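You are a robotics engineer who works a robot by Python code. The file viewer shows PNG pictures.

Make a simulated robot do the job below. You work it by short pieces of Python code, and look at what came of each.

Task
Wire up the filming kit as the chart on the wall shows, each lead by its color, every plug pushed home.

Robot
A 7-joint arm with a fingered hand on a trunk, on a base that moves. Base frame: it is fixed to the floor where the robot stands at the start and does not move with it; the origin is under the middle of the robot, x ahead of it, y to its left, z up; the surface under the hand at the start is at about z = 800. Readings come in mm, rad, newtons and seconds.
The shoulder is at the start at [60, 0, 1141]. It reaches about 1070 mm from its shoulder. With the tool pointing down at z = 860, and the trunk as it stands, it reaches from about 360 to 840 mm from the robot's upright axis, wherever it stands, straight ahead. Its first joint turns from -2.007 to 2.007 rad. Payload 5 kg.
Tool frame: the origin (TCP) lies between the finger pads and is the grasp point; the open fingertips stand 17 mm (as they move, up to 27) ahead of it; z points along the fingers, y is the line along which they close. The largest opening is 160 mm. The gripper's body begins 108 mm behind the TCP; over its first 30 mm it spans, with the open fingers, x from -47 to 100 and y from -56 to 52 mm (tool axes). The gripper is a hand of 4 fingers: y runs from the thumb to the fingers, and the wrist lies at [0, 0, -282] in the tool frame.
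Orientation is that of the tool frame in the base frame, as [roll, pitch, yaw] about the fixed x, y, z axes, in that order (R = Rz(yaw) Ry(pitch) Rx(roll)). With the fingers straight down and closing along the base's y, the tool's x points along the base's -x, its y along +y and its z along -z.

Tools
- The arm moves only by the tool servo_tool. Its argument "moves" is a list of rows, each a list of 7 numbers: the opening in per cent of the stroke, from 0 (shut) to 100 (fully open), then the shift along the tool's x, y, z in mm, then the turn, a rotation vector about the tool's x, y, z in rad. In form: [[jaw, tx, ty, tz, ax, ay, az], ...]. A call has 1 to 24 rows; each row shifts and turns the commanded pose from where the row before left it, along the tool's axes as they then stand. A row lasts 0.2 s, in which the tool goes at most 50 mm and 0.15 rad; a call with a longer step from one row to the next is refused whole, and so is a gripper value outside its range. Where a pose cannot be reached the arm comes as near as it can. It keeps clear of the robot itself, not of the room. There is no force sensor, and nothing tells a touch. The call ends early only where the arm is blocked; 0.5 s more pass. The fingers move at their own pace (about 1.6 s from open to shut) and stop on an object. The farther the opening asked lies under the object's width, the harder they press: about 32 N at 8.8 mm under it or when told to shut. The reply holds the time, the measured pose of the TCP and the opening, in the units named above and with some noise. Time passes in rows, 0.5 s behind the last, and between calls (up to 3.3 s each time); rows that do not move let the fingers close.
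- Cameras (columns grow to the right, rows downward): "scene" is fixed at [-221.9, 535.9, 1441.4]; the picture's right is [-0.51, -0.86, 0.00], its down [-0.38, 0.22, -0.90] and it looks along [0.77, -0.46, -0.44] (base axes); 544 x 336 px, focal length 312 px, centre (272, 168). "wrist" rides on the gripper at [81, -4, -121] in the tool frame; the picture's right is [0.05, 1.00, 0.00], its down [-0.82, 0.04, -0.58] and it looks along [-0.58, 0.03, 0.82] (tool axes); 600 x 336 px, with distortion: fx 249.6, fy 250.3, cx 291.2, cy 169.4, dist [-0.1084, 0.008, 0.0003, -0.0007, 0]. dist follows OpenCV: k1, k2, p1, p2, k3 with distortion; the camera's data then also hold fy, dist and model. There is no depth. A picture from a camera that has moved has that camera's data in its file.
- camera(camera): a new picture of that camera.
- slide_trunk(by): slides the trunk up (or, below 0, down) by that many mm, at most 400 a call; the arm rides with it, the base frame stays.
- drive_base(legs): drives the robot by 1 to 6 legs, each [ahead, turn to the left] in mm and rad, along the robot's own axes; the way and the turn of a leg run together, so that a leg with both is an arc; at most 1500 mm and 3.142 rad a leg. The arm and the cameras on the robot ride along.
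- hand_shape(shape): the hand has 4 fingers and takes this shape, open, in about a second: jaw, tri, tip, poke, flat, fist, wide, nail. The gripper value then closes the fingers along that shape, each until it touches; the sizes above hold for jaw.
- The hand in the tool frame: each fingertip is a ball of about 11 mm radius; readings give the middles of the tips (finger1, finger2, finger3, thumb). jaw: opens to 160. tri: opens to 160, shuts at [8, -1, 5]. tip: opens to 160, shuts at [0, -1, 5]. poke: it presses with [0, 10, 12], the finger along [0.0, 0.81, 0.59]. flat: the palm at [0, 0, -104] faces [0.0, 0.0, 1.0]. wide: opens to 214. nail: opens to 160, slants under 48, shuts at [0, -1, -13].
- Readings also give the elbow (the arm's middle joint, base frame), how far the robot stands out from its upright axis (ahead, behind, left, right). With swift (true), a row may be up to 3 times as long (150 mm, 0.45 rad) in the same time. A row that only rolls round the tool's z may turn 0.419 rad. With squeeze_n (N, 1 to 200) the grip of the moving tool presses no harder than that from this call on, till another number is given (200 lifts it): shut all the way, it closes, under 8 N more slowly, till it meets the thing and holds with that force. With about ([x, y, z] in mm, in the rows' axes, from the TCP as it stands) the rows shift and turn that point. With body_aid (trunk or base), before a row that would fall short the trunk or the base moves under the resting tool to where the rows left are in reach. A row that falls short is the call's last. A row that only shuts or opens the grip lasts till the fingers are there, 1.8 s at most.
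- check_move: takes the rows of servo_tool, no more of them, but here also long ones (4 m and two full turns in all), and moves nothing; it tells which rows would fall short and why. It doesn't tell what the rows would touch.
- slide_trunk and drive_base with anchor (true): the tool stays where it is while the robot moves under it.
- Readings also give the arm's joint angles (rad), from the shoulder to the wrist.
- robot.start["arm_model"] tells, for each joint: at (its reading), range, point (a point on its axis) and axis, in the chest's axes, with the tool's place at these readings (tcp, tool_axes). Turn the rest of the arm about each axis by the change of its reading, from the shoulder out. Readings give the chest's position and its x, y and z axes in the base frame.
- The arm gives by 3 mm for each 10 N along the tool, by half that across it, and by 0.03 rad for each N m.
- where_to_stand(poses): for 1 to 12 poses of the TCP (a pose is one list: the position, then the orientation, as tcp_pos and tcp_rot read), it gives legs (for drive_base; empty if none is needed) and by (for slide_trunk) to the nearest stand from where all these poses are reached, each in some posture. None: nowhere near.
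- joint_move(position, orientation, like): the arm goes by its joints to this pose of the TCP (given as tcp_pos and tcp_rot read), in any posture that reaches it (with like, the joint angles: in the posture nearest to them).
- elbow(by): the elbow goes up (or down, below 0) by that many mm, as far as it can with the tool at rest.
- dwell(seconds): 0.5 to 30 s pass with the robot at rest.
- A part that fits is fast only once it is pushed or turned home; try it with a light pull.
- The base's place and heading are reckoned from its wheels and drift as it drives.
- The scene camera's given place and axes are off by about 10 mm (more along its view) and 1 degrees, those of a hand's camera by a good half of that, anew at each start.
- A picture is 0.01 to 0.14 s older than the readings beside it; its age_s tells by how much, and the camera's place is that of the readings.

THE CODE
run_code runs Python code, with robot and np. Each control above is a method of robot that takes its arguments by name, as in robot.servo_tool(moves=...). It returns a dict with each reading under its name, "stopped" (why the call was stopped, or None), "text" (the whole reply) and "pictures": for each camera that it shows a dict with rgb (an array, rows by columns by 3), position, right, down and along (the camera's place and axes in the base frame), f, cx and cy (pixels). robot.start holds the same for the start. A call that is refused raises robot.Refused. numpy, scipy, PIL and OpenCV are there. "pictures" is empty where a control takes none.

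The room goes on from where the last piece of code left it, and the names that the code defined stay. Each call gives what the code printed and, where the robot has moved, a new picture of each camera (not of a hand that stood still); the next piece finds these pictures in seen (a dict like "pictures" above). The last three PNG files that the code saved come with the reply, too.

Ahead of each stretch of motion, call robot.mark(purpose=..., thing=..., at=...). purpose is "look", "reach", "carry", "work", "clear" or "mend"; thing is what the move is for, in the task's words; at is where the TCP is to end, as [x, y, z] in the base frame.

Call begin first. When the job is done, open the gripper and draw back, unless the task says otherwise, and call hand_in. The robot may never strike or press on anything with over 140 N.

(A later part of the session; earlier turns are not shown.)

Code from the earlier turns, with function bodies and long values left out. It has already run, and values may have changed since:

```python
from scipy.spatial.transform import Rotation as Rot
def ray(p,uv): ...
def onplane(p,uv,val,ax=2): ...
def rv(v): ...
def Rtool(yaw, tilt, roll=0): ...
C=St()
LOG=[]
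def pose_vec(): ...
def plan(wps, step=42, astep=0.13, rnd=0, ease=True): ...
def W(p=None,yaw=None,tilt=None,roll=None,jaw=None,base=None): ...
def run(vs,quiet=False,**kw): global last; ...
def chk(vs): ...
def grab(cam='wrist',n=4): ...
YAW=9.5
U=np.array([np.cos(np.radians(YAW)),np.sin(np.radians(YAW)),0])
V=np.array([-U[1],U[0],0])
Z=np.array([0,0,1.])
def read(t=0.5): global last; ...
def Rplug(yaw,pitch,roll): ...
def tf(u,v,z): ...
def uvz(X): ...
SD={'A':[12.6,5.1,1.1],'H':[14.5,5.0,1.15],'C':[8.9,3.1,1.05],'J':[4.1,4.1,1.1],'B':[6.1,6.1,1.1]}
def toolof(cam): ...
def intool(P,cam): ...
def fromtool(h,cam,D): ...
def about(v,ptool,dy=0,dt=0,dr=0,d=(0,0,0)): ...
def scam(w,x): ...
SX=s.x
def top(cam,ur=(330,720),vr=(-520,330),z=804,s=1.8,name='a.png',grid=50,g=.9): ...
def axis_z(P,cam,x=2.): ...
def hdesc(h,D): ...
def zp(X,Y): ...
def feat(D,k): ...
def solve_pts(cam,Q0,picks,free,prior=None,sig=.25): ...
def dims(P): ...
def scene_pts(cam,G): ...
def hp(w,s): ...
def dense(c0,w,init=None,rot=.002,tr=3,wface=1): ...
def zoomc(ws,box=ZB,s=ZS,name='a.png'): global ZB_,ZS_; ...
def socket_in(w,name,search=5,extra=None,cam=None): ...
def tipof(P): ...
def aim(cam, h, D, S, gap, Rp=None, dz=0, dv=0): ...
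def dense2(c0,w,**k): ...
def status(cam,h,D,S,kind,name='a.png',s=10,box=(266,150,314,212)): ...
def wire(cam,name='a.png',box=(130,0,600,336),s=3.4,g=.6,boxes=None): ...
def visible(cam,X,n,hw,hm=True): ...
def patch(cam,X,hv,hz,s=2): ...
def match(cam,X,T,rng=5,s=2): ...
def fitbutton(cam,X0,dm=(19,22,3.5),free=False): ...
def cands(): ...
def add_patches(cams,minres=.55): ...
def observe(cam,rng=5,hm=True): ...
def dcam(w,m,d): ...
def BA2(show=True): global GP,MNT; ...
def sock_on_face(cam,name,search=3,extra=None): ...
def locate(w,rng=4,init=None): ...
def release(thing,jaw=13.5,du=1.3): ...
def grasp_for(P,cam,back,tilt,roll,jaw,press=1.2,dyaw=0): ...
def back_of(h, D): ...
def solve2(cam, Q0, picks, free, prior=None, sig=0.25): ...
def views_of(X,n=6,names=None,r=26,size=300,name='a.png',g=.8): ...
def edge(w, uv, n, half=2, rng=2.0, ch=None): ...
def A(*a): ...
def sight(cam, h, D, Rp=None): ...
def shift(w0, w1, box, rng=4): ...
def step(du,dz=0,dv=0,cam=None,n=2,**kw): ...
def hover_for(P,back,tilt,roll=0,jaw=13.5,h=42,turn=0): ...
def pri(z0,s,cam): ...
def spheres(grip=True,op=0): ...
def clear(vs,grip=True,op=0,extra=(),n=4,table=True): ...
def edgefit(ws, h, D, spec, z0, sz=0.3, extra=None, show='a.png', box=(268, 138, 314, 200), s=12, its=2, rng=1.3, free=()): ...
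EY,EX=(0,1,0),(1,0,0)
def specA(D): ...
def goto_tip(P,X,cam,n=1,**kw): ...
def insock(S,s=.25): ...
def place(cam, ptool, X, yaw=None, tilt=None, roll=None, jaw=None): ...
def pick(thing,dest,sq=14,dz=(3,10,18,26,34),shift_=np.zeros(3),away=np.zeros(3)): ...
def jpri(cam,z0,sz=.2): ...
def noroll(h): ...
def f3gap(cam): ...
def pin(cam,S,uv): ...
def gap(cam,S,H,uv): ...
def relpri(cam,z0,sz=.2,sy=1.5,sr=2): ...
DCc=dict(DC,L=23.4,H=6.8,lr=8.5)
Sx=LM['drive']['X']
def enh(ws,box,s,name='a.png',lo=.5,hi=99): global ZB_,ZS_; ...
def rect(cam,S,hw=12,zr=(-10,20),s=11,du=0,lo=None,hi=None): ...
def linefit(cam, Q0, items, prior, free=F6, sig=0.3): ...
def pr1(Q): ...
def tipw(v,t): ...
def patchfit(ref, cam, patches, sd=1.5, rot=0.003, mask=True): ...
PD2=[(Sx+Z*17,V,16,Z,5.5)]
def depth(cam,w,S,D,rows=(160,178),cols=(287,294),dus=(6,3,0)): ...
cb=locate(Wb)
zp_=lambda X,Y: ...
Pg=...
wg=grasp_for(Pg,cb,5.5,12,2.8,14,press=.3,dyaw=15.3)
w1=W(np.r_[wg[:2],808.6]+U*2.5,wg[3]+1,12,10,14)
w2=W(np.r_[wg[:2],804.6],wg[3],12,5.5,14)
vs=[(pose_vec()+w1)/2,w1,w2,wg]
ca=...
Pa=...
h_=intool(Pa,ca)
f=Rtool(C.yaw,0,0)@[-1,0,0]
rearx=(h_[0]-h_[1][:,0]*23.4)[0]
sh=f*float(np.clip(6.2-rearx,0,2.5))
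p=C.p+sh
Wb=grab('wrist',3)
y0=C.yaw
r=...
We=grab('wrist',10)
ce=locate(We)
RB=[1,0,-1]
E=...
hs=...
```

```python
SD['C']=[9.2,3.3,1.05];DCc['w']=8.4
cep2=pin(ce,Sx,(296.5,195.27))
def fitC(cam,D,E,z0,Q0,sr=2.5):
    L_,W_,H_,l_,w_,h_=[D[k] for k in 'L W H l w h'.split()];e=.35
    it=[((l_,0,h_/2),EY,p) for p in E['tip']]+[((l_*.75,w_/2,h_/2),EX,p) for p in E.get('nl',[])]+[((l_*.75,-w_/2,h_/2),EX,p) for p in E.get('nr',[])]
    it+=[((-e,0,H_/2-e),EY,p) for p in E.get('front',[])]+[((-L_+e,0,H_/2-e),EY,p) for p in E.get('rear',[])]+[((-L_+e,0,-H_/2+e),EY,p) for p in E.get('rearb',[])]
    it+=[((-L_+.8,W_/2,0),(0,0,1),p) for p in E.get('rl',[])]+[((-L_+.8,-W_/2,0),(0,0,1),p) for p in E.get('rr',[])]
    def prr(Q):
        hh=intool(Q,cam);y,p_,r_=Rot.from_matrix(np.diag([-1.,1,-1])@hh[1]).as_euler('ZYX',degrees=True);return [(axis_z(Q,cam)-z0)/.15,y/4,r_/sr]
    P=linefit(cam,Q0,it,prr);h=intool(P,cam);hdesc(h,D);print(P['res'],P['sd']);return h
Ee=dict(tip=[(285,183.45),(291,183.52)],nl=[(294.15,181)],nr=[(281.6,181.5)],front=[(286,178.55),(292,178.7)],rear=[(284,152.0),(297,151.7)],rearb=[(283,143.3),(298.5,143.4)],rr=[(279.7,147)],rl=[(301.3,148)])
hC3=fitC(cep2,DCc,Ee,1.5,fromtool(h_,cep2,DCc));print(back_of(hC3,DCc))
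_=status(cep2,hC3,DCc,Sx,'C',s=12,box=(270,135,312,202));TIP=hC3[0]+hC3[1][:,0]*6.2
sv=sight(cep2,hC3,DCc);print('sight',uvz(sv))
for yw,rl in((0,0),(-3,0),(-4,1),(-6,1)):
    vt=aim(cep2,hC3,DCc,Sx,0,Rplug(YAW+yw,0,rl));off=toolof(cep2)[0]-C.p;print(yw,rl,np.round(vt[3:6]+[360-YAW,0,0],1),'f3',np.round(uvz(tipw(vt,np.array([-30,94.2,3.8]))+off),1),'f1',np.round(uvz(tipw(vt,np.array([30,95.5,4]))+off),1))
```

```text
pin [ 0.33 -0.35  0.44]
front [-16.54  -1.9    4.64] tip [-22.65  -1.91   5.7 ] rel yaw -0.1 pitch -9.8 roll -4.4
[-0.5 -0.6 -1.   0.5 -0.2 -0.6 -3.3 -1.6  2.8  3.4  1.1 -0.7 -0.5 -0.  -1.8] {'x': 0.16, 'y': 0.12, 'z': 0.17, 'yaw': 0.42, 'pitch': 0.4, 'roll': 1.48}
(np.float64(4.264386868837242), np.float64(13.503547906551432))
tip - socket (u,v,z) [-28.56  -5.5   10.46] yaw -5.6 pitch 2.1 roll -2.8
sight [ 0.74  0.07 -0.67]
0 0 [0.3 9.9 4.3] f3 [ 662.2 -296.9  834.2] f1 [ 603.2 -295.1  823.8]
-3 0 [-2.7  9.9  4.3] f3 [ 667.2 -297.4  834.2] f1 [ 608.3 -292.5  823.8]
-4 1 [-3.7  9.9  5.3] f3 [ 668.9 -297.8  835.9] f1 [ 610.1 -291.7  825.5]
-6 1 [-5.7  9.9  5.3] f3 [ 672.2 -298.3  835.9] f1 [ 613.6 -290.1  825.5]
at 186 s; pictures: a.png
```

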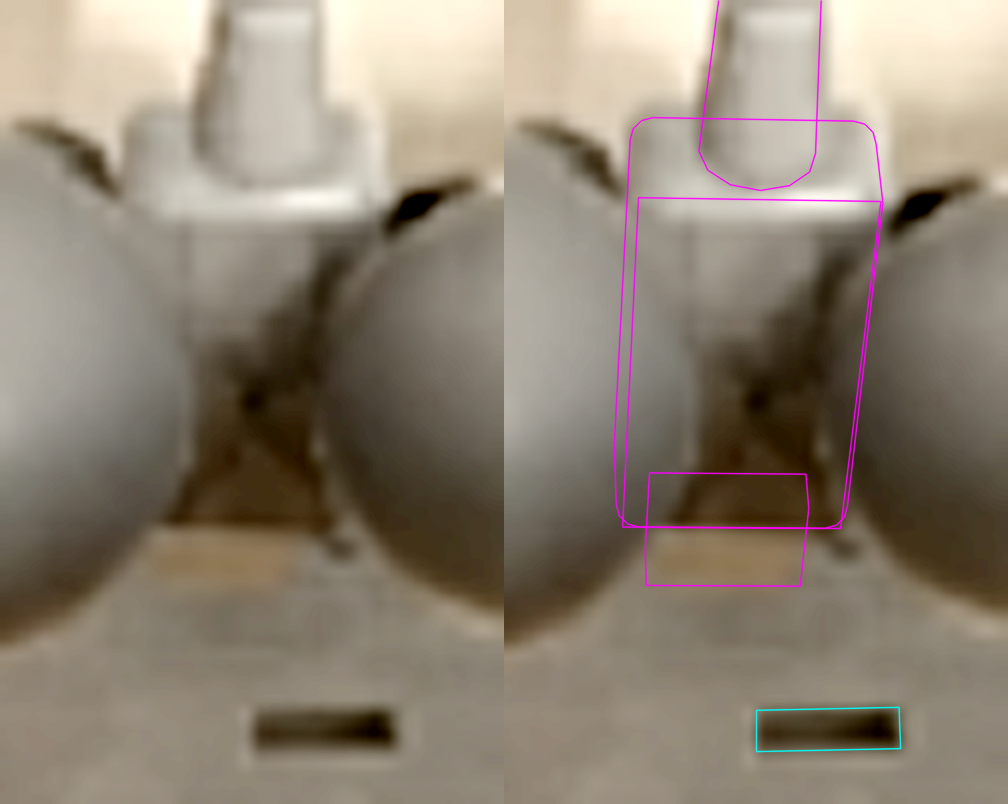

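```python
hC3=(hC3[0],hC3[1]@rv([np.radians(.8),0,0]));RpC=Rplug(YAW-5,0,.3)
vs=[aim(cep2,hC3,DCc,Sx,g,RpC,dz=dz,dv=dv) for g,dz,dv in((22,9,-4.8),(13,6.5,-4),(6.5,4,-3.2),(4,2.6,-.4))]
for v in vs: print(np.round(uvz(tipw(v,np.array([-30,94.2,3.8]))+off),1),np.round(v[3:6],1))
r=run(vs);print(r['fingertips']);Wf=grab('wrist',10);cf=dense2(cep2,Wf);print(cf['q'],cf['dev'],cf['drot'])
cf=patchfit(cep2,cf,PD2,mask=False,rot=.001);print(cf['ncc'],cf['dev'],f3gap(cf),'off',uvz(toolof(cf)[0]-C.p))
_=status(cf,hC3,DCc,Sx,'C',s=14,box=(270,140,310,200))
```

```text
[ 648.6 -300.6  842.4] [-355.2    9.9    3.8]
[ 657.6 -300.6  839.9] [-355.2    9.9    3.8]
[ 664.1 -300.4  837.4] [-355.2    9.9    3.8]
[ 666.6 -297.8  836. ] [-355.2    9.9    3.8]
t 186.8 tcp [684.8, -279.7, 827.7] err [-0.23  1.07 -0.29] roterr(mrad) [ 1. -0.  1.] w 2.7 stop None
[[30.1, 95.5, 4.0], [0.4, 12.2, -10.7], [-30.0, 94.2, 3.8], [0.0, -16.9, -13.5]]
1.003651738166809 [ 0.27 -1.23  0.58] [-1.26 -0.09 -1.9 ]
[0.97] [-0.07  0.38  0.28] (array([ 667.2, -298.8,  836.8]), np.float64(-22.3)) off [-0.34  0.23  1.21]
tip - socket (u,v,z) [-3.8  -0.97  3.53] yaw -5.1 pitch 0.0 roll 0.2
at 187 s; pictures: scene, wrist, a.png
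```

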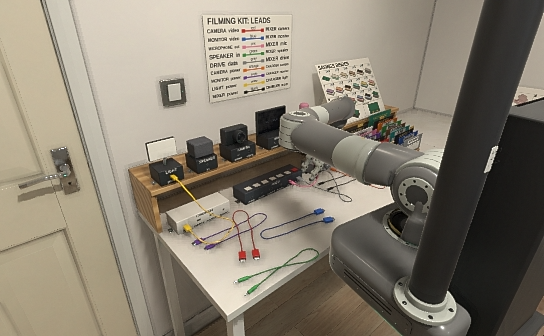

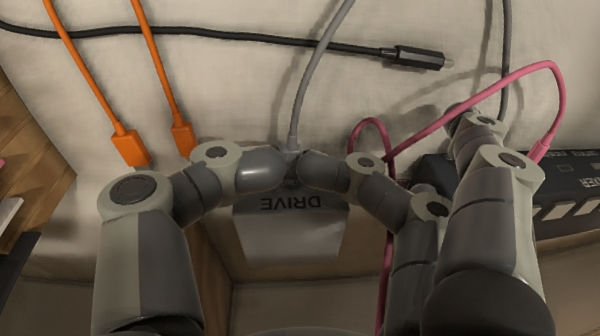

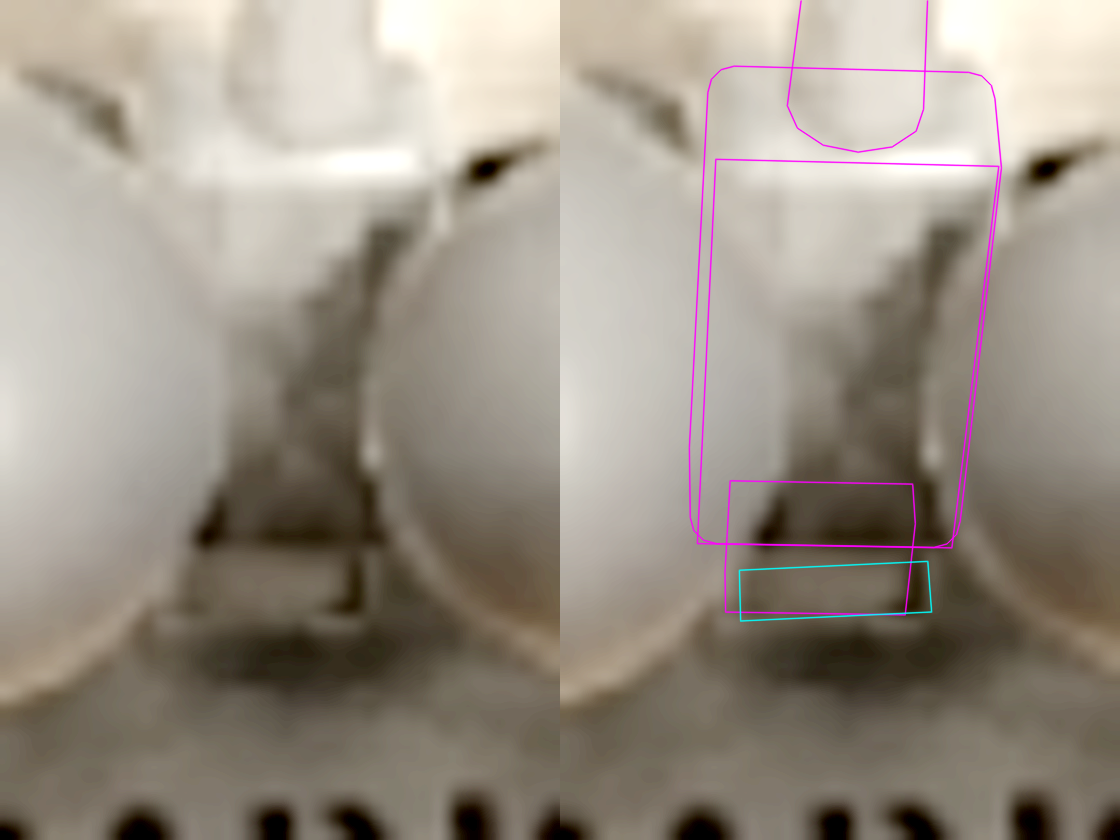

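```python
robot.mark(purpose='work',thing='grey lead, USB-C plug into DRIVE data',at=list((C.p+U*10-Z*3).round()))
def stepp(du,dz,dv,cam,ref,pat,n=2,**kw):
    w,c=step(du,dz=dz,dv=dv,cam=cam,n=n,**kw)
    if pat is not None:
        c2=patchfit(ref,c,pat,mask=False,rot=.001,sd=.7);print('patch',c2['ncc'],c2['dev'])
        if min(c2['ncc'])>.8: c=c2
    print('f3',f3gap(c),'off',uvz(toolof(c)[0]-C.p));return w,c
Wg,cg=stepp(2.6,-3.0,1.2,cf,cep2,PD2,n=1)
print(shift(Wf,Wg,(280,143,302,156),4),shift(Wf,Wg,(285,175,295,181),3))
_=status(cg,hC3,DCc,Sx,'C',s=14,box=(270,140,310,200))
```

```text
moved [ 2.11  0.7  -1.51] dev [-0.49 -0.5   1.49] drot [-0.41 -3.58 -2.15] q 0.39 w 2.3 [[30.1, 95.5, 4.0], [0.4, 12.2, -10.7], [-30.0, 93.8, 5.3], [0.0, -16.9, -13.5]]
patch [0.97] [ 0.02 -0.02  0.04]
f3 (array([ 669.7, -298.5,  833.9]), np.float64(-24.8)) off [-0.81 -0.28  2.74]
(array([-0.24, -0.98]), np.float32(0.946)) (array([ 0.58, -1.19]), np.float32(0.884))
tip - socket (u,v,z) [-1.67 -0.34  2.15] yaw -5.2 pitch 0.2 roll 0.2
at 187 s; pictures: scene, wrist, a.png
```

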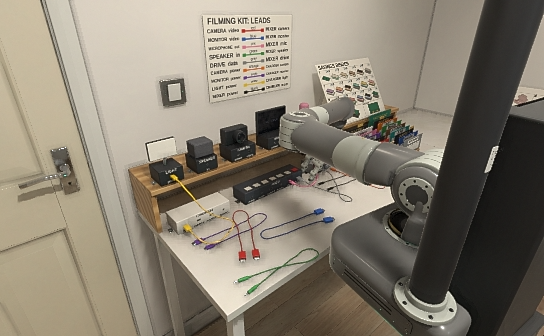

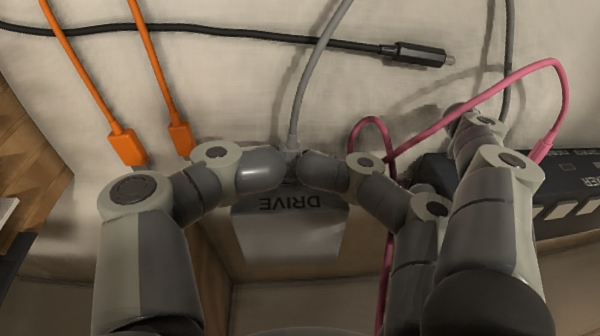

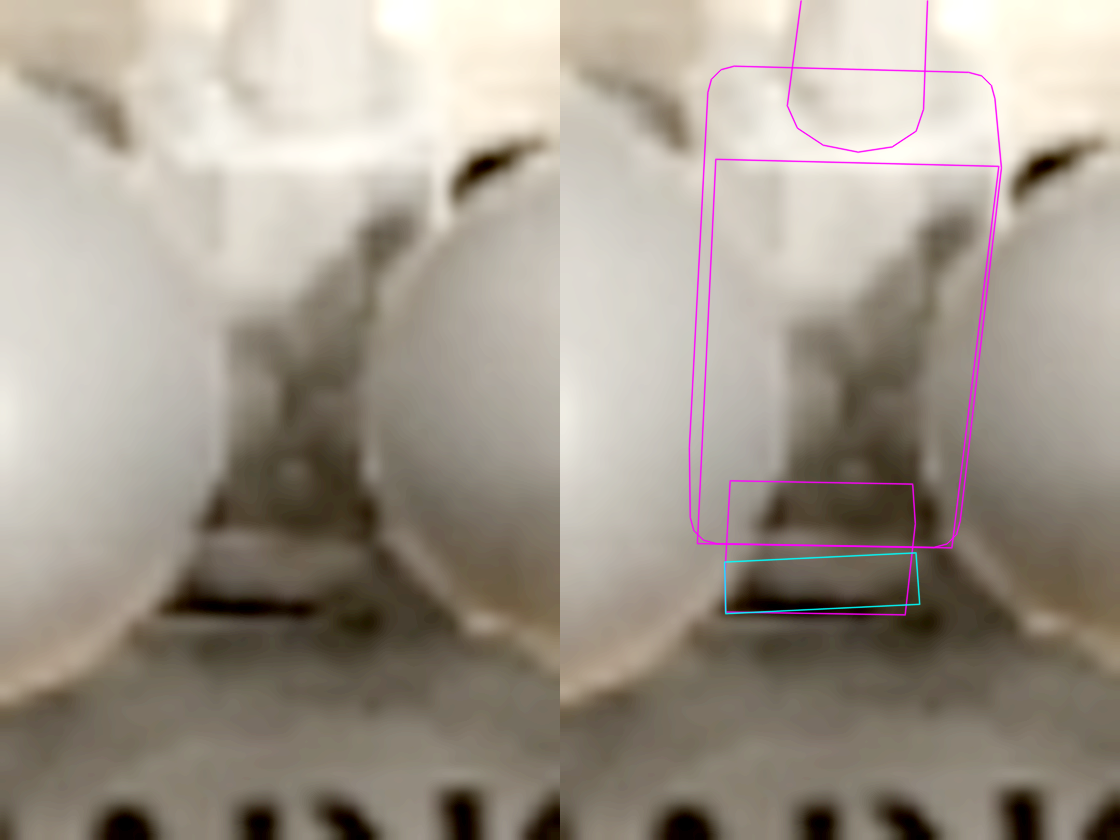

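```python
Wh,ch=stepp(3.5,1.3,-.4,cg,cep2,PD2,n=2,squeeze_n=28)
print(shift(Wg,Wh,(280,143,302,156),4),shift(Wg,Wh,(285,174,295,180),3))
_=status(ch,hC3,DCc,Sx,'C',s=14,box=(270,140,310,200));depth(ch,Wh,Sx,DCc,rows=(172,188),cols=(286,292))
```

```text
moved [ 1.55 -0.56  0.41] dev [-1.95 -0.16 -0.89] drot [-0.2   1.69 -0.1 ] q 0.44 w 0.8 [[30.4, 95.4, 4.0], [0.3, 10.4, -11.7], [-30.0, 93.8, 5.3], [0.0, -16.9, -13.5]]
patch [0.96] [-0.13  0.06  0.09]
f3 (array([ 671.2, -299. ,  834.3]), np.float64(-26.3)) off [-2.89 -0.39  1.94]
(array([-0.33,  0.05]), np.float32(0.93)) (array([ 0.06, -0.31]), np.float32(0.841))
tip - socket (u,v,z) [-0.26 -0.84  2.61] yaw -5.2 pitch 0.1 roll 0.2
6 [288.74 176.73] [287.44 148.73]
3 [288.89 179.91] [287.62 152.68]
0 [289.03 183.  ] [287.8  156.51]
rows from 172 [28. 26. 25. 24. 22. 24. 34. 30. 26. 26. 25. 17. 19. 23. 25. 26.]
at 188 s; pictures: scene, wrist, a.png
```

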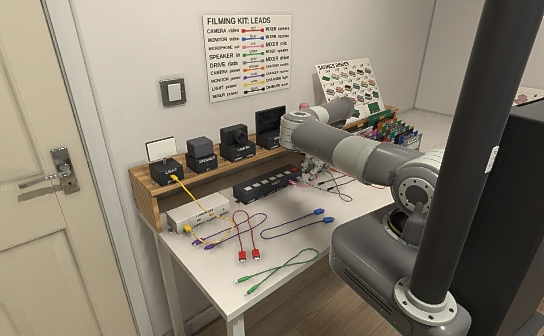

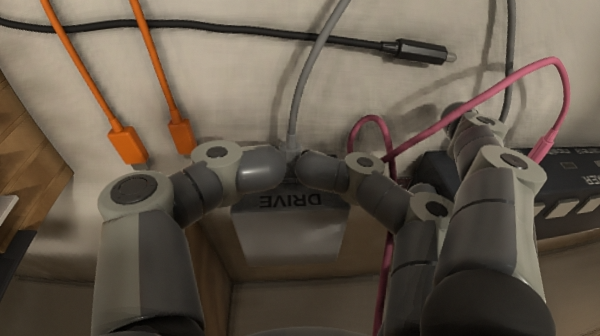

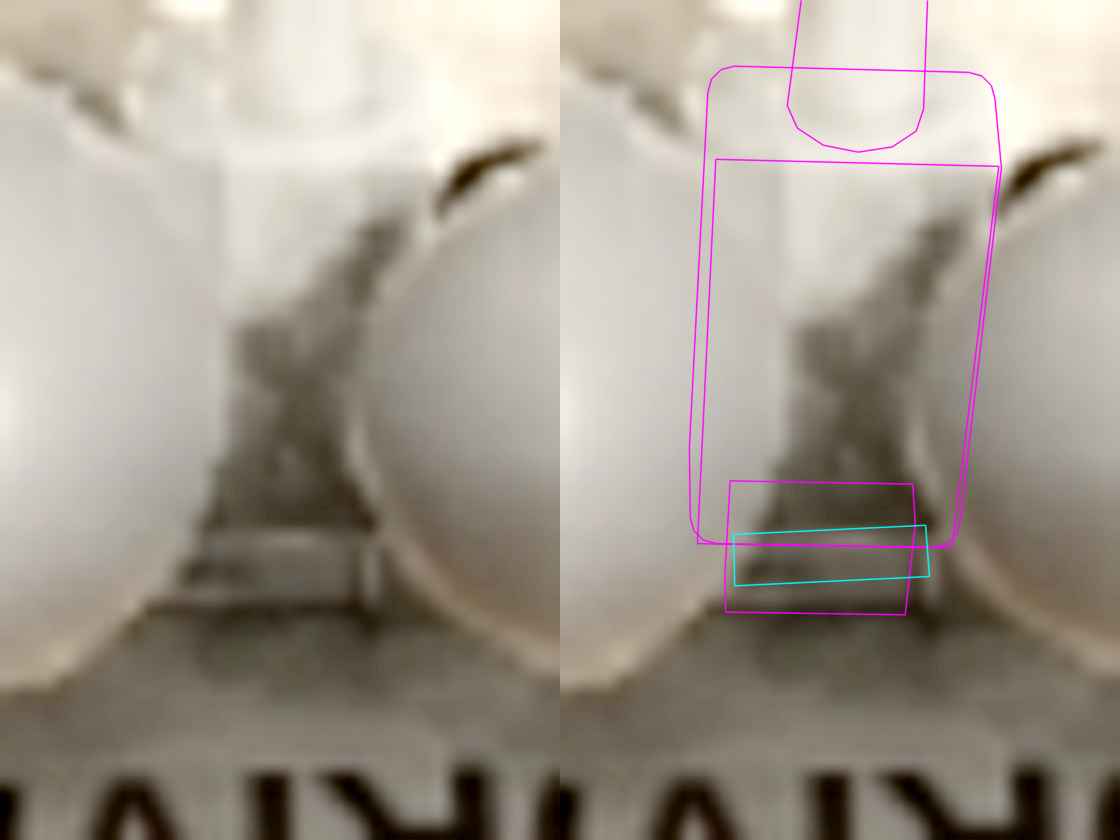

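```python
def pushq(du,dz,dv,cam,ref,pat,dy=0,dt=0,dr=0,n=2,piv=None,**kw):
    v0=pose_vec();piv=TIP if piv is None else piv
    r=run([about(v0,piv,dy*min(1,1.5*(i+1)/n),dt*min(1,1.5*(i+1)/n),dr*min(1,1.5*(i+1)/n),U*du*(i+1)/n+(Z*dz+V*dv)*min(1,2*(i+1)/n)) for i in range(n)],quiet=True,**kw)
    w=grab('wrist',6);c=dense2(cam,w);print('q %.2f'%c['q'],'dev',c['dev'],'drot',c['drot'],'w',r['gripper_width'],r['fingertips'])
    if pat is not None:
        c2=patchfit(ref,c,pat,mask=False,rot=.001,sd=.7);print('patch',c2['ncc'],c2['dev'])
        if min(c2['ncc'])>.8: c=c2
    a,b=toolof(cam),toolof(c);print('pivot moved',uvz(b[0]+b[1]@piv-a[0]-a[1]@piv),'f3',f3gap(c),'off',uvz(b[0]-C.p),'rep',np.round(uvz(np.array(r['tcp_pos'])-C.p),1));return w,c
Wi,ci=pushq(4.5,0,0,ch,cep2,PD2,dy=2,n=3)
print(shift(Wh,Wi,(280,143,302,156),4),shift(Wh,Wi,(285,174,295,180),3))
_=status(ci,hC3,DCc,Sx,'C',s=14,box=(270,140,310,200));depth(ci,Wi,Sx,DCc,rows=(170,186),cols=(286,292))
```

```text
q 0.51 dev [-0.21 -0.3  -0.34] drot [-5.4   4.08 -0.1 ] w 0.6 [[30.4, 95.4, 4.0], [-0.2, 12.1, -11.5], [-30.0, 93.8, 5.3], [0.6, -16.0, -13.2]]
patch [0.95] [-0.03  0.12  0.32]
pivot moved [ 4.26 -0.29 -0.1 ] f3 (array([ 672.2, -298.8,  833.7]), np.float64(-27.3)) off [-3.12 -0.66  1.92] rep [-3.7 -0.6  0.9]
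(array([-0.06,  0.07]), np.float32(0.839)) (array([-0.99,  3.89]), np.float32(0.712))
tip - socket (u,v,z) [ 4.01 -1.13  2.51] yaw -3.2 pitch -0.1 roll -0.1
6 [289.54 172.14] [289.75 142.85]
3 [289.52 175.46] [289.72 146.98]
0 [289.49 178.69] [289.69 150.99]
rows from 170 [31. 28. 28. 26. 32. 32. 27. 22. 23. 21. 20. 21. 24. 25. 27. 27.]
at 189 s; pictures: scene, wrist, a.png
```

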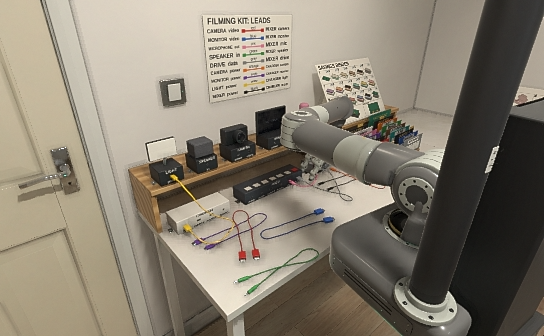

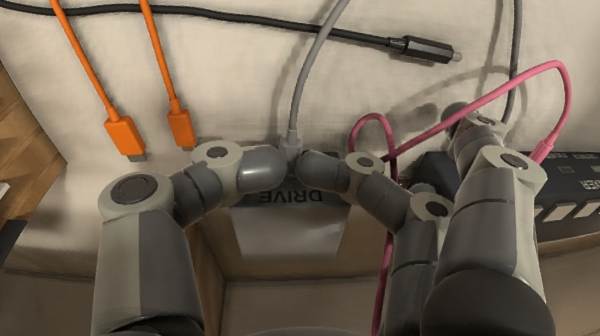

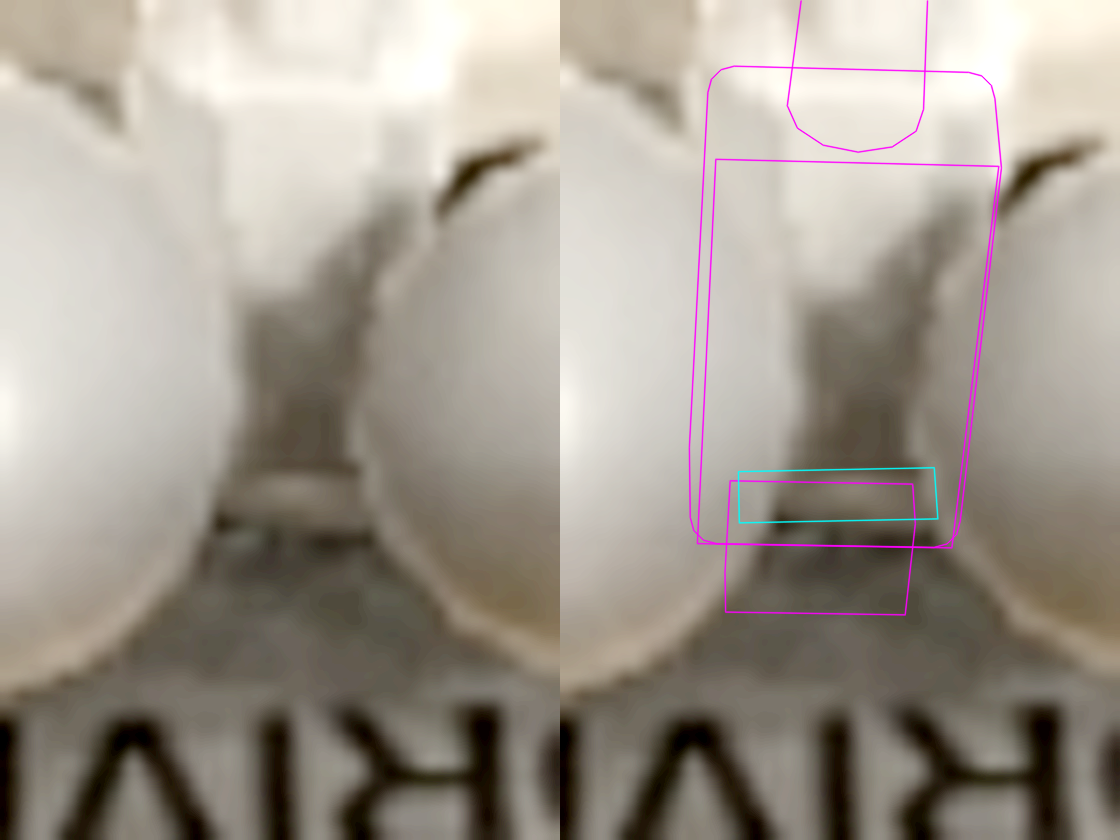

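```python
for v,r in LOG:
    if r['clock']<91:
        ft=r['fingertips'];print(r['clock'],np.round(uvz(v[:3]),1).tolist(),np.round(v[3:],1).tolist(),'e',np.round(uvz(np.array(r['tcp_pos'])-v[:3]),1).tolist(),'w',r['gripper_width'],[ft[1][1:],ft[3][1:]])
print(last['text'])
```

```text
4.3 [483.3, -80.9, 930.0] [7.0, 28.0, 0.0, 20.0] e [-2.9, 2.2, 1.8] w 33.8 [[24.3, -14.2], [-28.3, -14.5]]
6.9 [552.3, -226.8, 846.3] [16.0, 25.0, 0.0, 14.0] e [-0.2, 0.5, 0.4] w 65.0 [[34.9, 5.4], [-53.1, 4.2]]
9.2 [557.5, -231.9, 815.3] [19.1, 25.0, 0.0, 14.0] e [0.1, -0.6, 2.9] w 22.7 [[22.2, 6.6], [-24.3, 3.5]]
9.9 [557.5, -231.9, 815.3] [19.1, 25.0, 0.0, 0.0] e [1.0, -2.3, 5.0] w 11.9 [[14.5, 6.5], [-21.2, 4.1]]
11.5 [557.5, -231.9, 843.3] [19.1, 25.0, 0.0, 0.0] e [-0.1, -0.9, 1.1] w 0.0 [[8.0, 6.2], [-12.0, 4.3]]
14.7 [558.6, -234.2, 827.0] [27.4, 0.0, 1.5, 16.5] e [0.3, 1.1, 0.5] w 40.1 [[23.9, -11.9], [-33.7, -14.2]]
16.7 [558.7, -235.5, 799.3] [16.5, 0.0, 1.0, 15.0] e [0.8, -1.3, 2.5] w 24.7 [[22.5, -12.8], [-24.4, -14.0]]
18.1 [558.7, -235.5, 799.3] [16.5, 0.0, 1.0, 0.0] e [0.6, -0.8, 2.0] w 12.4 [[15.1, -11.8], [-19.0, -14.1]]
20.2 [558.7, -235.5, 835.3] [16.5, 0.0, 1.0, 0.0] e [0.1, 0.7, 1.7] w 9.8 [[13.4, -11.7], [-18.9, -14.4]]
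23.0 [558.7, -235.5, 835.3] [16.5, 0.0, 1.0, 0.0] e [0.1, 0.7, 1.5] w 8.4 [[13.4, -11.7], [-18.6, -14.2]]
26.4 [617.2, 248.9, 822.5] [9.4, 0.0, 1.7, 0.0] e [0.8, 0.6, -0.3] w 8.4 [[13.4, -11.7], [-18.6, -14.2]]
27.3 [628.0, 249.7, 824.6] [9.4, 0.0, 1.7, 0.0] e [0.4, 0.2, 2.4] w 8.4 [[13.4, -11.7], [-18.6, -14.2]]
28.3 [633.0, 250.4, 823.7] [9.4, 0.0, 1.7, 0.0] e [-1.2, -0.9, 0.7] w 7.6 [[14.3, -11.0], [-18.6, -14.2]]
29.0 [637.0, 250.4, 823.7] [9.4, 0.0, 1.7, 0.0] e [-1.1, 0.6, -0.8] w 7.3 [[15.3, -10.7], [-18.6, -14.2]]
29.7 [640.0, 250.4, 823.7] [9.4, 0.0, 1.7, 0.0] e [-3.5, 0.4, 0.9] w 5.9 [[15.3, -10.7], [-17.9, -12.6]]
30.3 [635.0, 250.4, 823.7] [9.4, 0.0, 1.7, 0.0] e [1.5, 0.2, 1.1] w 5.5 [[15.3, -10.7], [-17.1, -12.7]]
31.2 [640.0, 250.4, 824.6] [9.4, -2.5, 1.7, 0.0] e [-3.4, 0.2, 1.2] w 5.4 [[15.3, -10.7], [-17.1, -12.7]]
31.9 [639.5, 250.5, 823.9] [9.4, -0.5, 4.7, 0.0] e [-2.3, -0.6, 0.4] w 5.2 [[15.3, -10.7], [-17.1, -12.7]]
32.6 [639.5, 250.4, 823.8] [9.4, -0.5, -1.3, 0.0] e [-2.1, -0.4, 0.5] w 5.1 [[15.3, -10.7], [-17.1, -12.7]]
33.3 [643.0, 250.4, 823.7] [9.4, 0.0, 1.7, 0.0] e [-2.7, 0.4, 1.1] w 4.7 [[15.3, -10.7], [-17.1, -12.7]]
33.9 [646.4, 250.4, 824.5] [9.4, 0.0, 1.7, 0.0] e [-5.8, 0.5, -0.3] w 4.7 [[15.3, -10.7], [-17.1, -12.7]]
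34.3 [647.9, 250.4, 824.5] [9.4, 0.0, 1.7, 0.0] e [-7.2, 0.5, -0.4] w 4.8 [[15.3, -10.7], [-17.1, -12.7]]
35.0 [638.4, 250.4, 824.5] [9.4, 0.0, 1.7, 0.0] e [2.2, 0.4, -0.3] w 4.7 [[15.3, -10.7], [-17.1, -12.7]]
35.7 [639.7, 250.4, 824.5] [9.4, 0.0, 1.7, 17.0] e [0.6, 1.0, 0.5] w 9.1 [[15.7, -11.3], [-19.1, -13.4]]
36.7 [639.7, 250.4, 824.5] [9.4, 0.0, 1.7, 17.0] e [0.7, 1.1, 0.4] w 28.0 [[23.8, -12.2], [-27.7, -13.1]]
38.2 [594.7, 225.4, 899.5] [9.4, 12.0, 1.7, 17.0] e [-1.6, -0.3, -0.1] w 27.5 [[23.8, -12.2], [-26.0, -15.1]]
41.0 [524.0, -181.0, 850.5] [-60.0, 28.0, 6.0, 13.5] e [1.9, -1.4, 1.1] w 21.5 [[20.9, -12.4], [-24.0, -12.8]]
43.3 [407.0, -347.0, 835.5] [-98.5, 15.0, 5.0, 13.5] e [3.6, -0.8, 1.0] w 21.5 [[20.9, -12.4], [-24.0, -12.8]]
44.4 [406.6, -342.4, 801.3] [-103.4, 15.0, 5.0, 13.5] e [0.5, -2.0, 1.0] w 21.9 [[20.9, -12.4], [-24.1, -14.2]]
46.2 [406.6, -342.4, 801.3] [-103.4, 15.0, 5.0, 0.0] e [-0.2, -0.8, 1.1] w 0.0 [[10.1, -10.9], [-14.9, -13.5]]
47.6 [406.6, -342.4, 823.3] [-103.4, 15.0, 5.0, 0.0] e [-0.0, -1.1, 0.8] w 0.0 [[10.1, -10.9], [-14.9, -13.5]]
48.6 [406.6, -342.4, 835.3] [-103.4, 15.0, 5.0, 0.0] e [-0.3, 0.8, 0.6] w 0.0 [[10.1, -10.9], [-14.9, -13.5]]
52.5 [663.9, -370.6, 981.9] [9.5, 8.3, 19.9, 0.0] e [0.2, 0.3, 1.2] w 0.0 [[10.1, -10.9], [-14.4, -12.2]]
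54.3 [673.7, -370.7, 980.3] [9.4, 7.1, 19.9, 0.0] e [0.1, -0.1, 0.6] w 0.0 [[9.9, -9.6], [-15.4, -13.6]]
55.2 [680.0, -369.1, 981.1] [9.4, 7.1, 19.9, 0.0] e [-1.4, -1.9, 0.3] w 0.0 [[9.9, -9.6], [-15.3, -12.2]]
56.6 [676.5, -368.5, 982.2] [9.4, 7.1, 19.9, 0.0] e [1.7, 0.0, 1.5] w 0.0 [[9.9, -9.6], [-15.3, -12.2]]
57.3 [675.9, -370.4, 983.6] [9.4, 7.1, 19.9, 0.0] e [2.8, 0.1, -0.0] w 0.0 [[9.9, -9.6], [-15.3, -12.2]]
58.1 [680.1, -370.2, 983.8] [9.4, 7.1, 19.9, 0.0] e [0.3, 0.1, 0.6] w 0.0 [[9.9, -9.6], [-15.3, -12.2]]
59.1 [687.6, -370.2, 983.7] [9.4, 7.1, 19.9, 0.0] e [-0.7, 0.3, 1.8] w 0.0 [[9.9, -9.6], [-14.6, -12.5]]
60.1 [694.1, -369.9, 983.4] [9.4, 7.1, 19.9, 0.0] e [-1.7, -1.2, 0.8] w 0.0 [[9.9, -9.6], [-14.6, -12.5]]
60.6 [696.1, -369.9, 983.3] [9.4, 7.1, 19.9, 0.0] e [-3.1, -1.0, 2.4] w 0.0 [[9.9, -9.6], [-14.6, -12.5]]
61.3 [697.9, -369.9, 983.2] [9.4, 7.1, 19.9, 0.0] e [-2.8, -0.5, 2.4] w 0.0 [[9.9, -9.6], [-14.6, -12.5]]
62.2 [691.9, -369.9, 983.5] [9.4, 7.1, 19.9, 0.0] e [3.3, -0.4, 1.8] w 0.0 [[9.9, -9.6], [-14.1, -12.9]]
63.0 [693.2, -369.9, 983.5] [9.4, 7.1, 19.9, 13.5] e [0.5, -0.6, 1.3] w 5.7 [[14.2, -10.2], [-17.6, -12.4]]
63.6 [693.2, -369.9, 983.5] [9.4, 7.1, 19.9, 13.5] e [0.5, -0.4, 1.3] w 21.6 [[22.2, -11.2], [-24.2, -13.6]]
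67.4 [503.0, -170.0, 843.5] [-85.0, 28.0, 6.0, 13.5] e [0.1, -0.7, -0.3] w 22.0 [[20.9, -11.8], [-24.2, -13.6]]
68.6 [504.2, -171.8, 804.1] [-85.4, 28.0, 6.0, 13.5] e [-0.9, 0.7, 1.2] w 22.0 [[20.9, -11.8], [-24.2, -13.6]]
70.1 [504.2, -171.8, 804.1] [-85.4, 28.0, 6.0, 2.0] e [-0.9, -0.6, 0.8] w 4.7 [[11.5, -11.5], [-16.8, -13.9]]
71.4 [504.2, -171.8, 834.1] [-85.4, 28.0, 6.0, 2.0] e [-0.8, -1.6, 2.3] w 4.7 [[11.5, -11.5], [-16.8, -13.9]]
72.6 [504.2, -171.8, 850.1] [-85.4, 28.0, 6.0, 0.0] e [0.9, -2.1, 1.6] w 1.1 [[12.3, -11.5], [-16.9, -12.4]]
76.3 [674.4, 247.9, 986.3] [9.4, 22.9, 1.7, 0.0] e [1.8, -0.3, 1.5] w 1.1 [[12.3, -11.5], [-16.9, -12.4]]
77.8 [682.7, 248.9, 987.3] [9.4, 22.9, 0.8, 0.0] e [1.3, -0.5, 0.6] w 1.1 [[12.3, -11.5], [-16.9, -12.4]]
78.3 [685.3, 249.6, 986.9] [9.4, 22.9, 0.8, 0.0] e [0.0, -0.1, 1.5] w 1.1 [[12.3, -11.5], [-16.9, -12.4]]
79.0 [688.9, 249.1, 984.6] [9.4, 22.9, 0.8, 0.0] e [-3.0, 1.4, 1.0] w 1.1 [[12.3, -11.5], [-16.8, -13.1]]
80.1 [692.9, 249.1, 985.7] [9.4, 22.9, 0.8, 0.0] e [-4.6, 0.3, 1.2] w 1.1 [[12.3, -11.5], [-16.8, -13.1]]
80.8 [697.4, 249.1, 986.6] [9.4, 22.9, 0.8, 0.0] e [-5.4, -0.5, 0.8] w 1.0 [[12.3, -11.5], [-16.8, -13.1]]
81.3 [699.9, 249.1, 986.6] [9.4, 22.9, 0.8, 0.0] e [-7.7, -0.5, 0.7] w 1.0 [[12.3, -11.5], [-16.8, -13.1]]
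82.1 [690.7, 249.1, 985.4] [9.4, 22.9, 0.8, 0.0] e [1.3, -0.5, 1.8] w 0.9 [[12.3, -11.5], [-16.8, -13.1]]
83.0 [692.0, 249.1, 985.4] [9.4, 22.9, 0.8, 13.5] e [0.0, 1.6, 0.4] w 13.1 [[18.2, -11.0], [-22.0, -13.1]]
83.8 [692.0, 249.1, 985.4] [9.4, 22.9, 0.8, 13.5] e [0.0, 1.7, 0.7] w 22.9 [[22.3, -12.3], [-24.3, -13.7]]
86.7 [517.4, -85.4, 844.5] [-34.5, 10.0, 2.0, 13.5] e [0.3, 1.5, 0.9] w 21.8 [[20.2, -11.4], [-24.3, -13.7]]
88.0 [522.9, -85.4, 803.1] [-45.5, 10.0, 2.0, 11.5] e [0.2, -0.4, 1.4] w 18.3 [[20.6, -12.3], [-22.1, -13.0]]
89.5 [521.8, -84.0, 801.6] [-45.5, 10.0, 2.0, 0.0] e [-0.3, -0.1, 2.5] w 9.9 [[14.7, -11.9], [-18.4, -14.0]]
90.4 [521.8, -84.0, 801.6] [-45.5, 10.0, 2.0, 0.0] e [0.1, 0.2, 2.8] w 8.6 [[14.7, -11.9], [-18.4, -14.0]]
clock: 189.2
tcp_pos: [691.8, -280.2, 827.2]
tcp_rot: [3.076, 0.176, -3.033]
gripper_width: 0.6
shape: nail
fingertips: [[30.4, 95.4, 4.0], [-0.2, 12.1, -11.5], [-30.0, 93.8, 5.3], [0.6, -16.0, -13.2]]
joint angles: [-0.194, 1.564, -1.485, 1.335, 1.164, 1.812, 2.875]
elbow: [448.0, 33.8, 1133.9]
joints allow a turn about the tool's z of: [0.175, -6.283]
trunk travel left (down, up): [-745.0, 245.0]
robot x, y, heading: [-5.2, 2.2, -0.0]
stands out: [725.0, 302.0, 345.0, 370.0]
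chest position: [-1.3, 0.4, 1136.1]
chest axes: [[1.0, 0.0, 0.0007], [0.0, 1.0, 0.0], [-0.0007, 0.0, 1.0]]
at 189 s; pictures: none, as the robot has not moved
```

```python
va=W(C.p-U*11-V*4+Z*1,C.yaw-2,11,5)
vb=W(tf(612,-410,821),YAW-11-360,14,10)
vc=W(tf(606,-414,806.6),YAW-13-360,14,10)
vs=[W(C.p-U*6-V*.8)]+plan([va,vb,W(vc[:3]+Z*3,base=vc)],step=16,astep=.07,rnd=5,ease=False)+[vc]
clear(vs,n=5);r=chk(vs)
if 'every row' in r['text']:
    robot.mark(purpose='mend',thing='grey lead, USB-C plug: set down to grip it by the strain relief',at=list(vc[:3].round()))
    r=run(vs);Wa=grab('wrist',4)
    r=run([W(jaw=7),W(jaw=7)],squeeze_n=200);print(r['fingertips'])
    Wb=grab('wrist',8);cb=locate(Wb);print(cb['n'],uvz(toolof(cb)[0]-C.p))
    enh([Wa,Wb],(255,100,325,200),8)
```

```text
clearance: [(-0.5, 'f1', 'box9', 'row', 5.0), (-0.2, 'f3', 'box0', 'row', 0.0), (2.1, 'th', 'box9', 'row', 5.0), (2.4, 'f3k1', 'box2', 'row', 5.0), (5.3, 'thk1', 'box9', 'row', 5.0)]
every row is in reach
fingertips at the last pose, as now bent (base frame): [[644.0, -211.0, 813.0], [664.0, -299.0, 820.0], [702.0, -218.0, 826.0], [662.0, -326.0, 817.0]]
t 190.9 tcp [666.6, -309.7, 807.7] err [ 0.58 -1.4   1.1 ] roterr(mrad) [5. 4. 3.] w 0.0 stop None
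t 192.4 tcp [666.7, -309.6, 807.6] err [ 0.68 -1.3   1.  ] roterr(mrad) [3. 2. 6.] w 10.5 stop None
[[29.8, 117.9, -9.2], [-0.4, 16.6, -12.2], [-30.4, 124.7, -15.5], [0.0, -17.7, -13.6]]
2 [-0.23 -0.93  1.47]
at 192 s; pictures: scene, wrist, a.png
```

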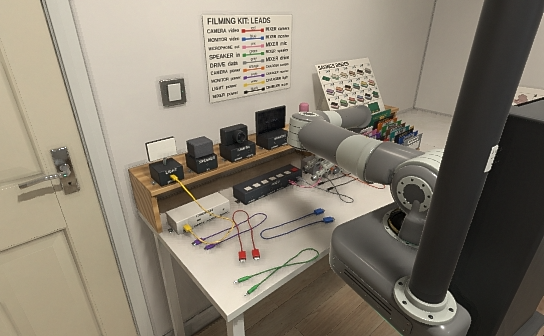

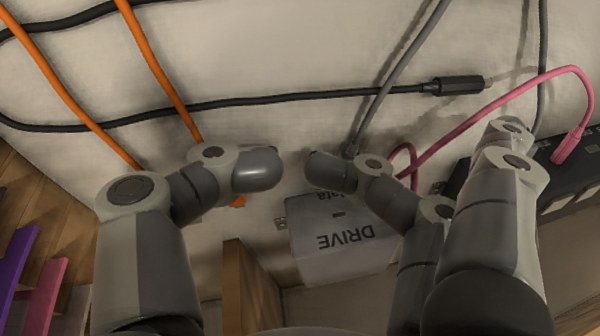

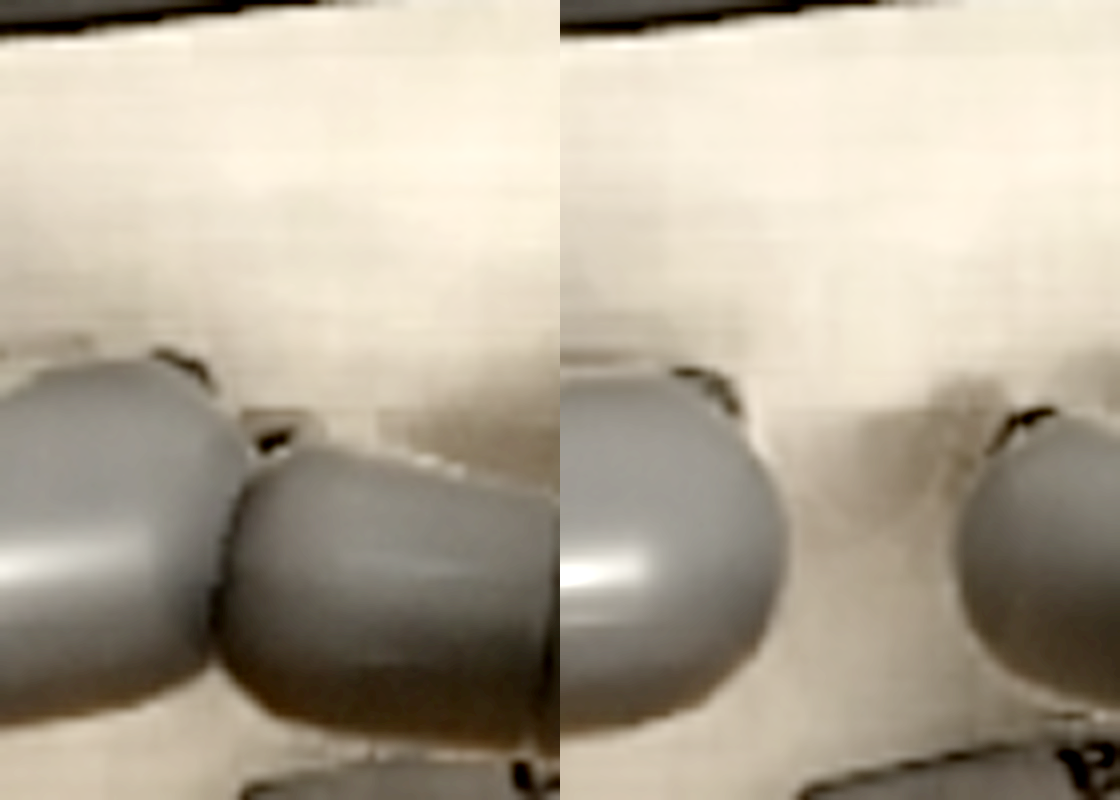

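```python
enh([Wb],(320,100,420,215),8,lo=.2)
for uv in((352,150),(358,139),(370,115),(380,97),(400,68),(440,10)): print(uv,np.round(uvz(onplane(cb,np.array(uv,float),803.6)),1))
top(scam(grab('scene',6),SX),ur=(380,720),vr=(-520,-150),s=3,name='t.png')
```

```text
(352, 150) [ 615.5 -377.8  803.6]
(358, 139) [ 606.9 -374.3  803.6]
(370, 115) [ 590.1 -368.1  803.6]
(380, 97) [ 579.3 -363.4  803.6]
(400, 68) [ 564.4 -354.6  803.6]
(440, 10) [ 539.3 -339.5  803.6]
at 192 s; pictures: a.png, t.png
```

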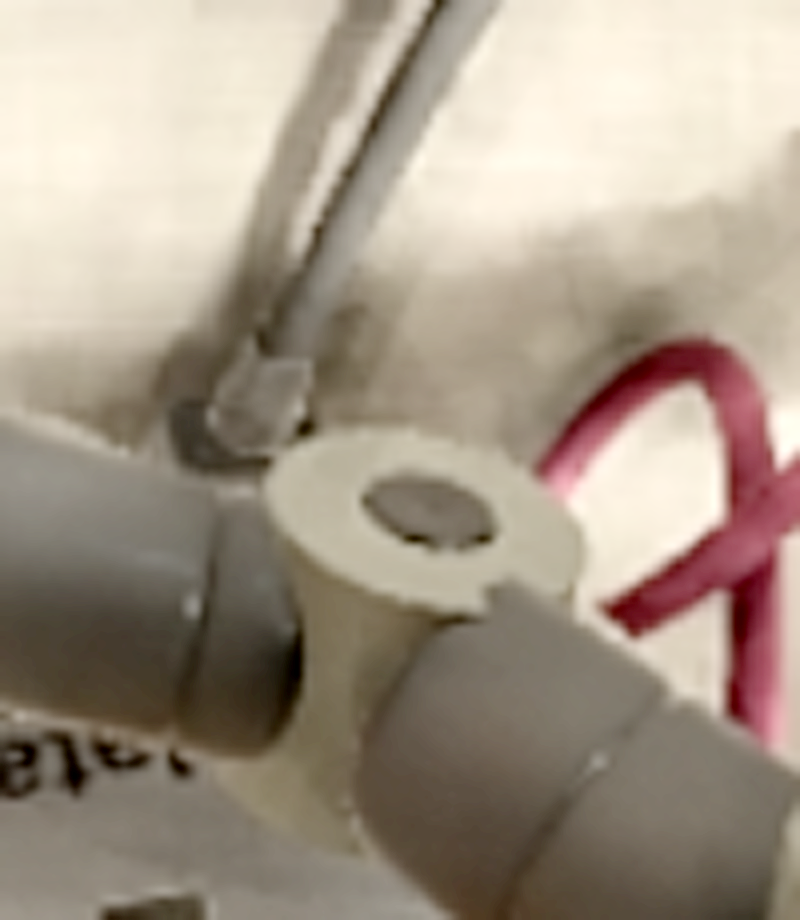

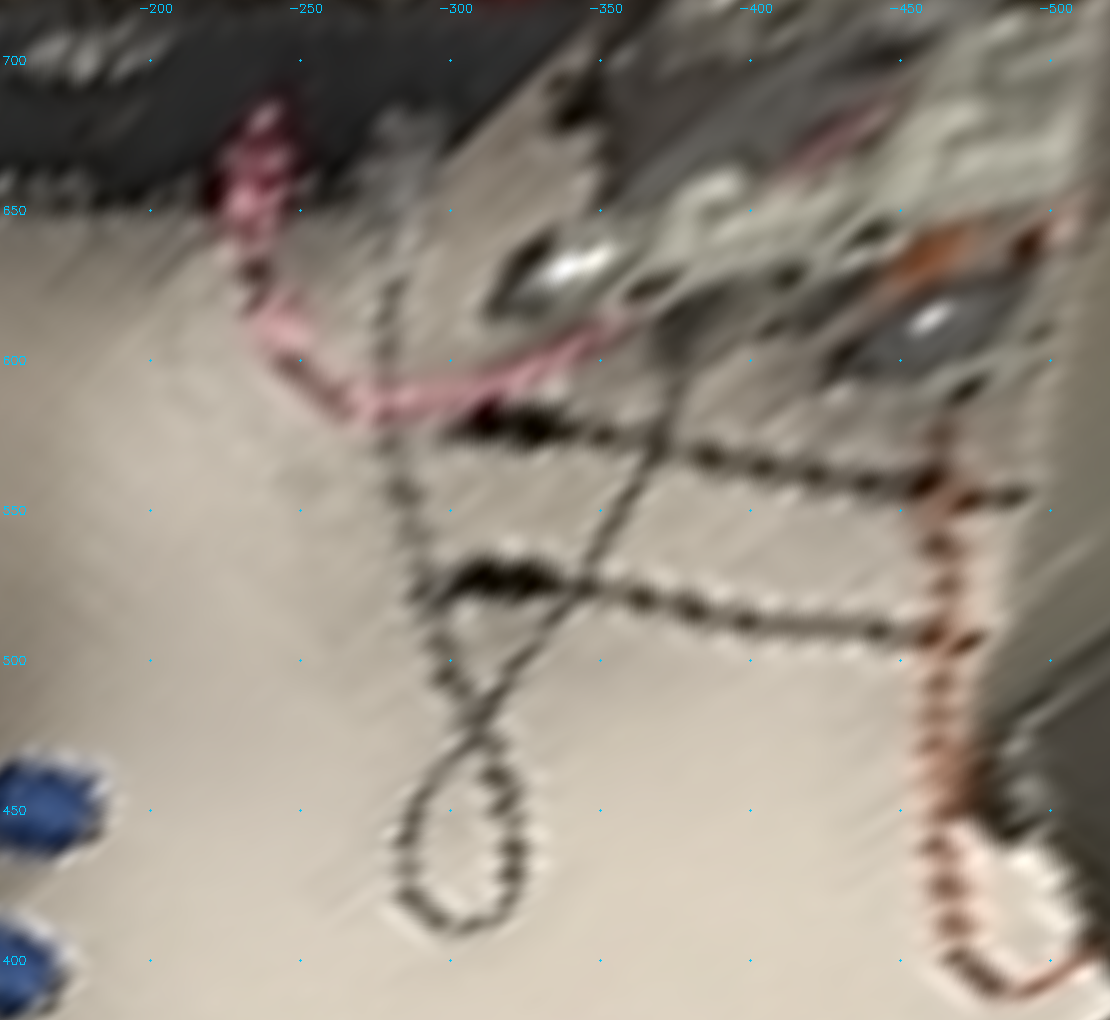

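```python
vh=W(tf(600,-376,836),YAW-4-360,22,5,10)
vs=plan([W(C.p+Z*20-U*5,jaw=9),vh],step=20,astep=.08,rnd=8)
clear(vs,grip=False,op=4,n=4);r=chk(vs)
robot.mark(purpose='mend',thing='grey lead, USB-C plug: hover to grip it again',at=list(vh[:3].round()))
r=run(vs);Wm=grab('wrist',8);cm=locate(Wm);print(cm['n'],uvz(toolof(cm)[0]-C.p));enh([Wm],(250,90,340,200),8,lo=.2)
```

```text
clearance: [(8.3, 'f3', 'box0', 'row', 0.3), (10.0, 'th', 'box9', 'row', 0.0), (13.2, 'thk1', 'box9', 'row', 0.0), (16.8, 'f2', 'box9', 'row', 0.0)]
every row is in reach
fingertips at the last pose, as now bent (base frame): [[611.0, -158.0, 844.0], [648.0, -258.0, 849.0], [664.0, -148.0, 873.0], [650.0, -291.0, 848.0]]
t 193.9 tcp [653.9, -273.5, 835.9] err [ 0.07 -1.69 -0.1 ] roterr(mrad) [ 3. -3. -2.] w 14.3 stop None
1 [-0.19 -1.63 -0.02]
at 194 s; pictures: scene, wrist, a.png
```

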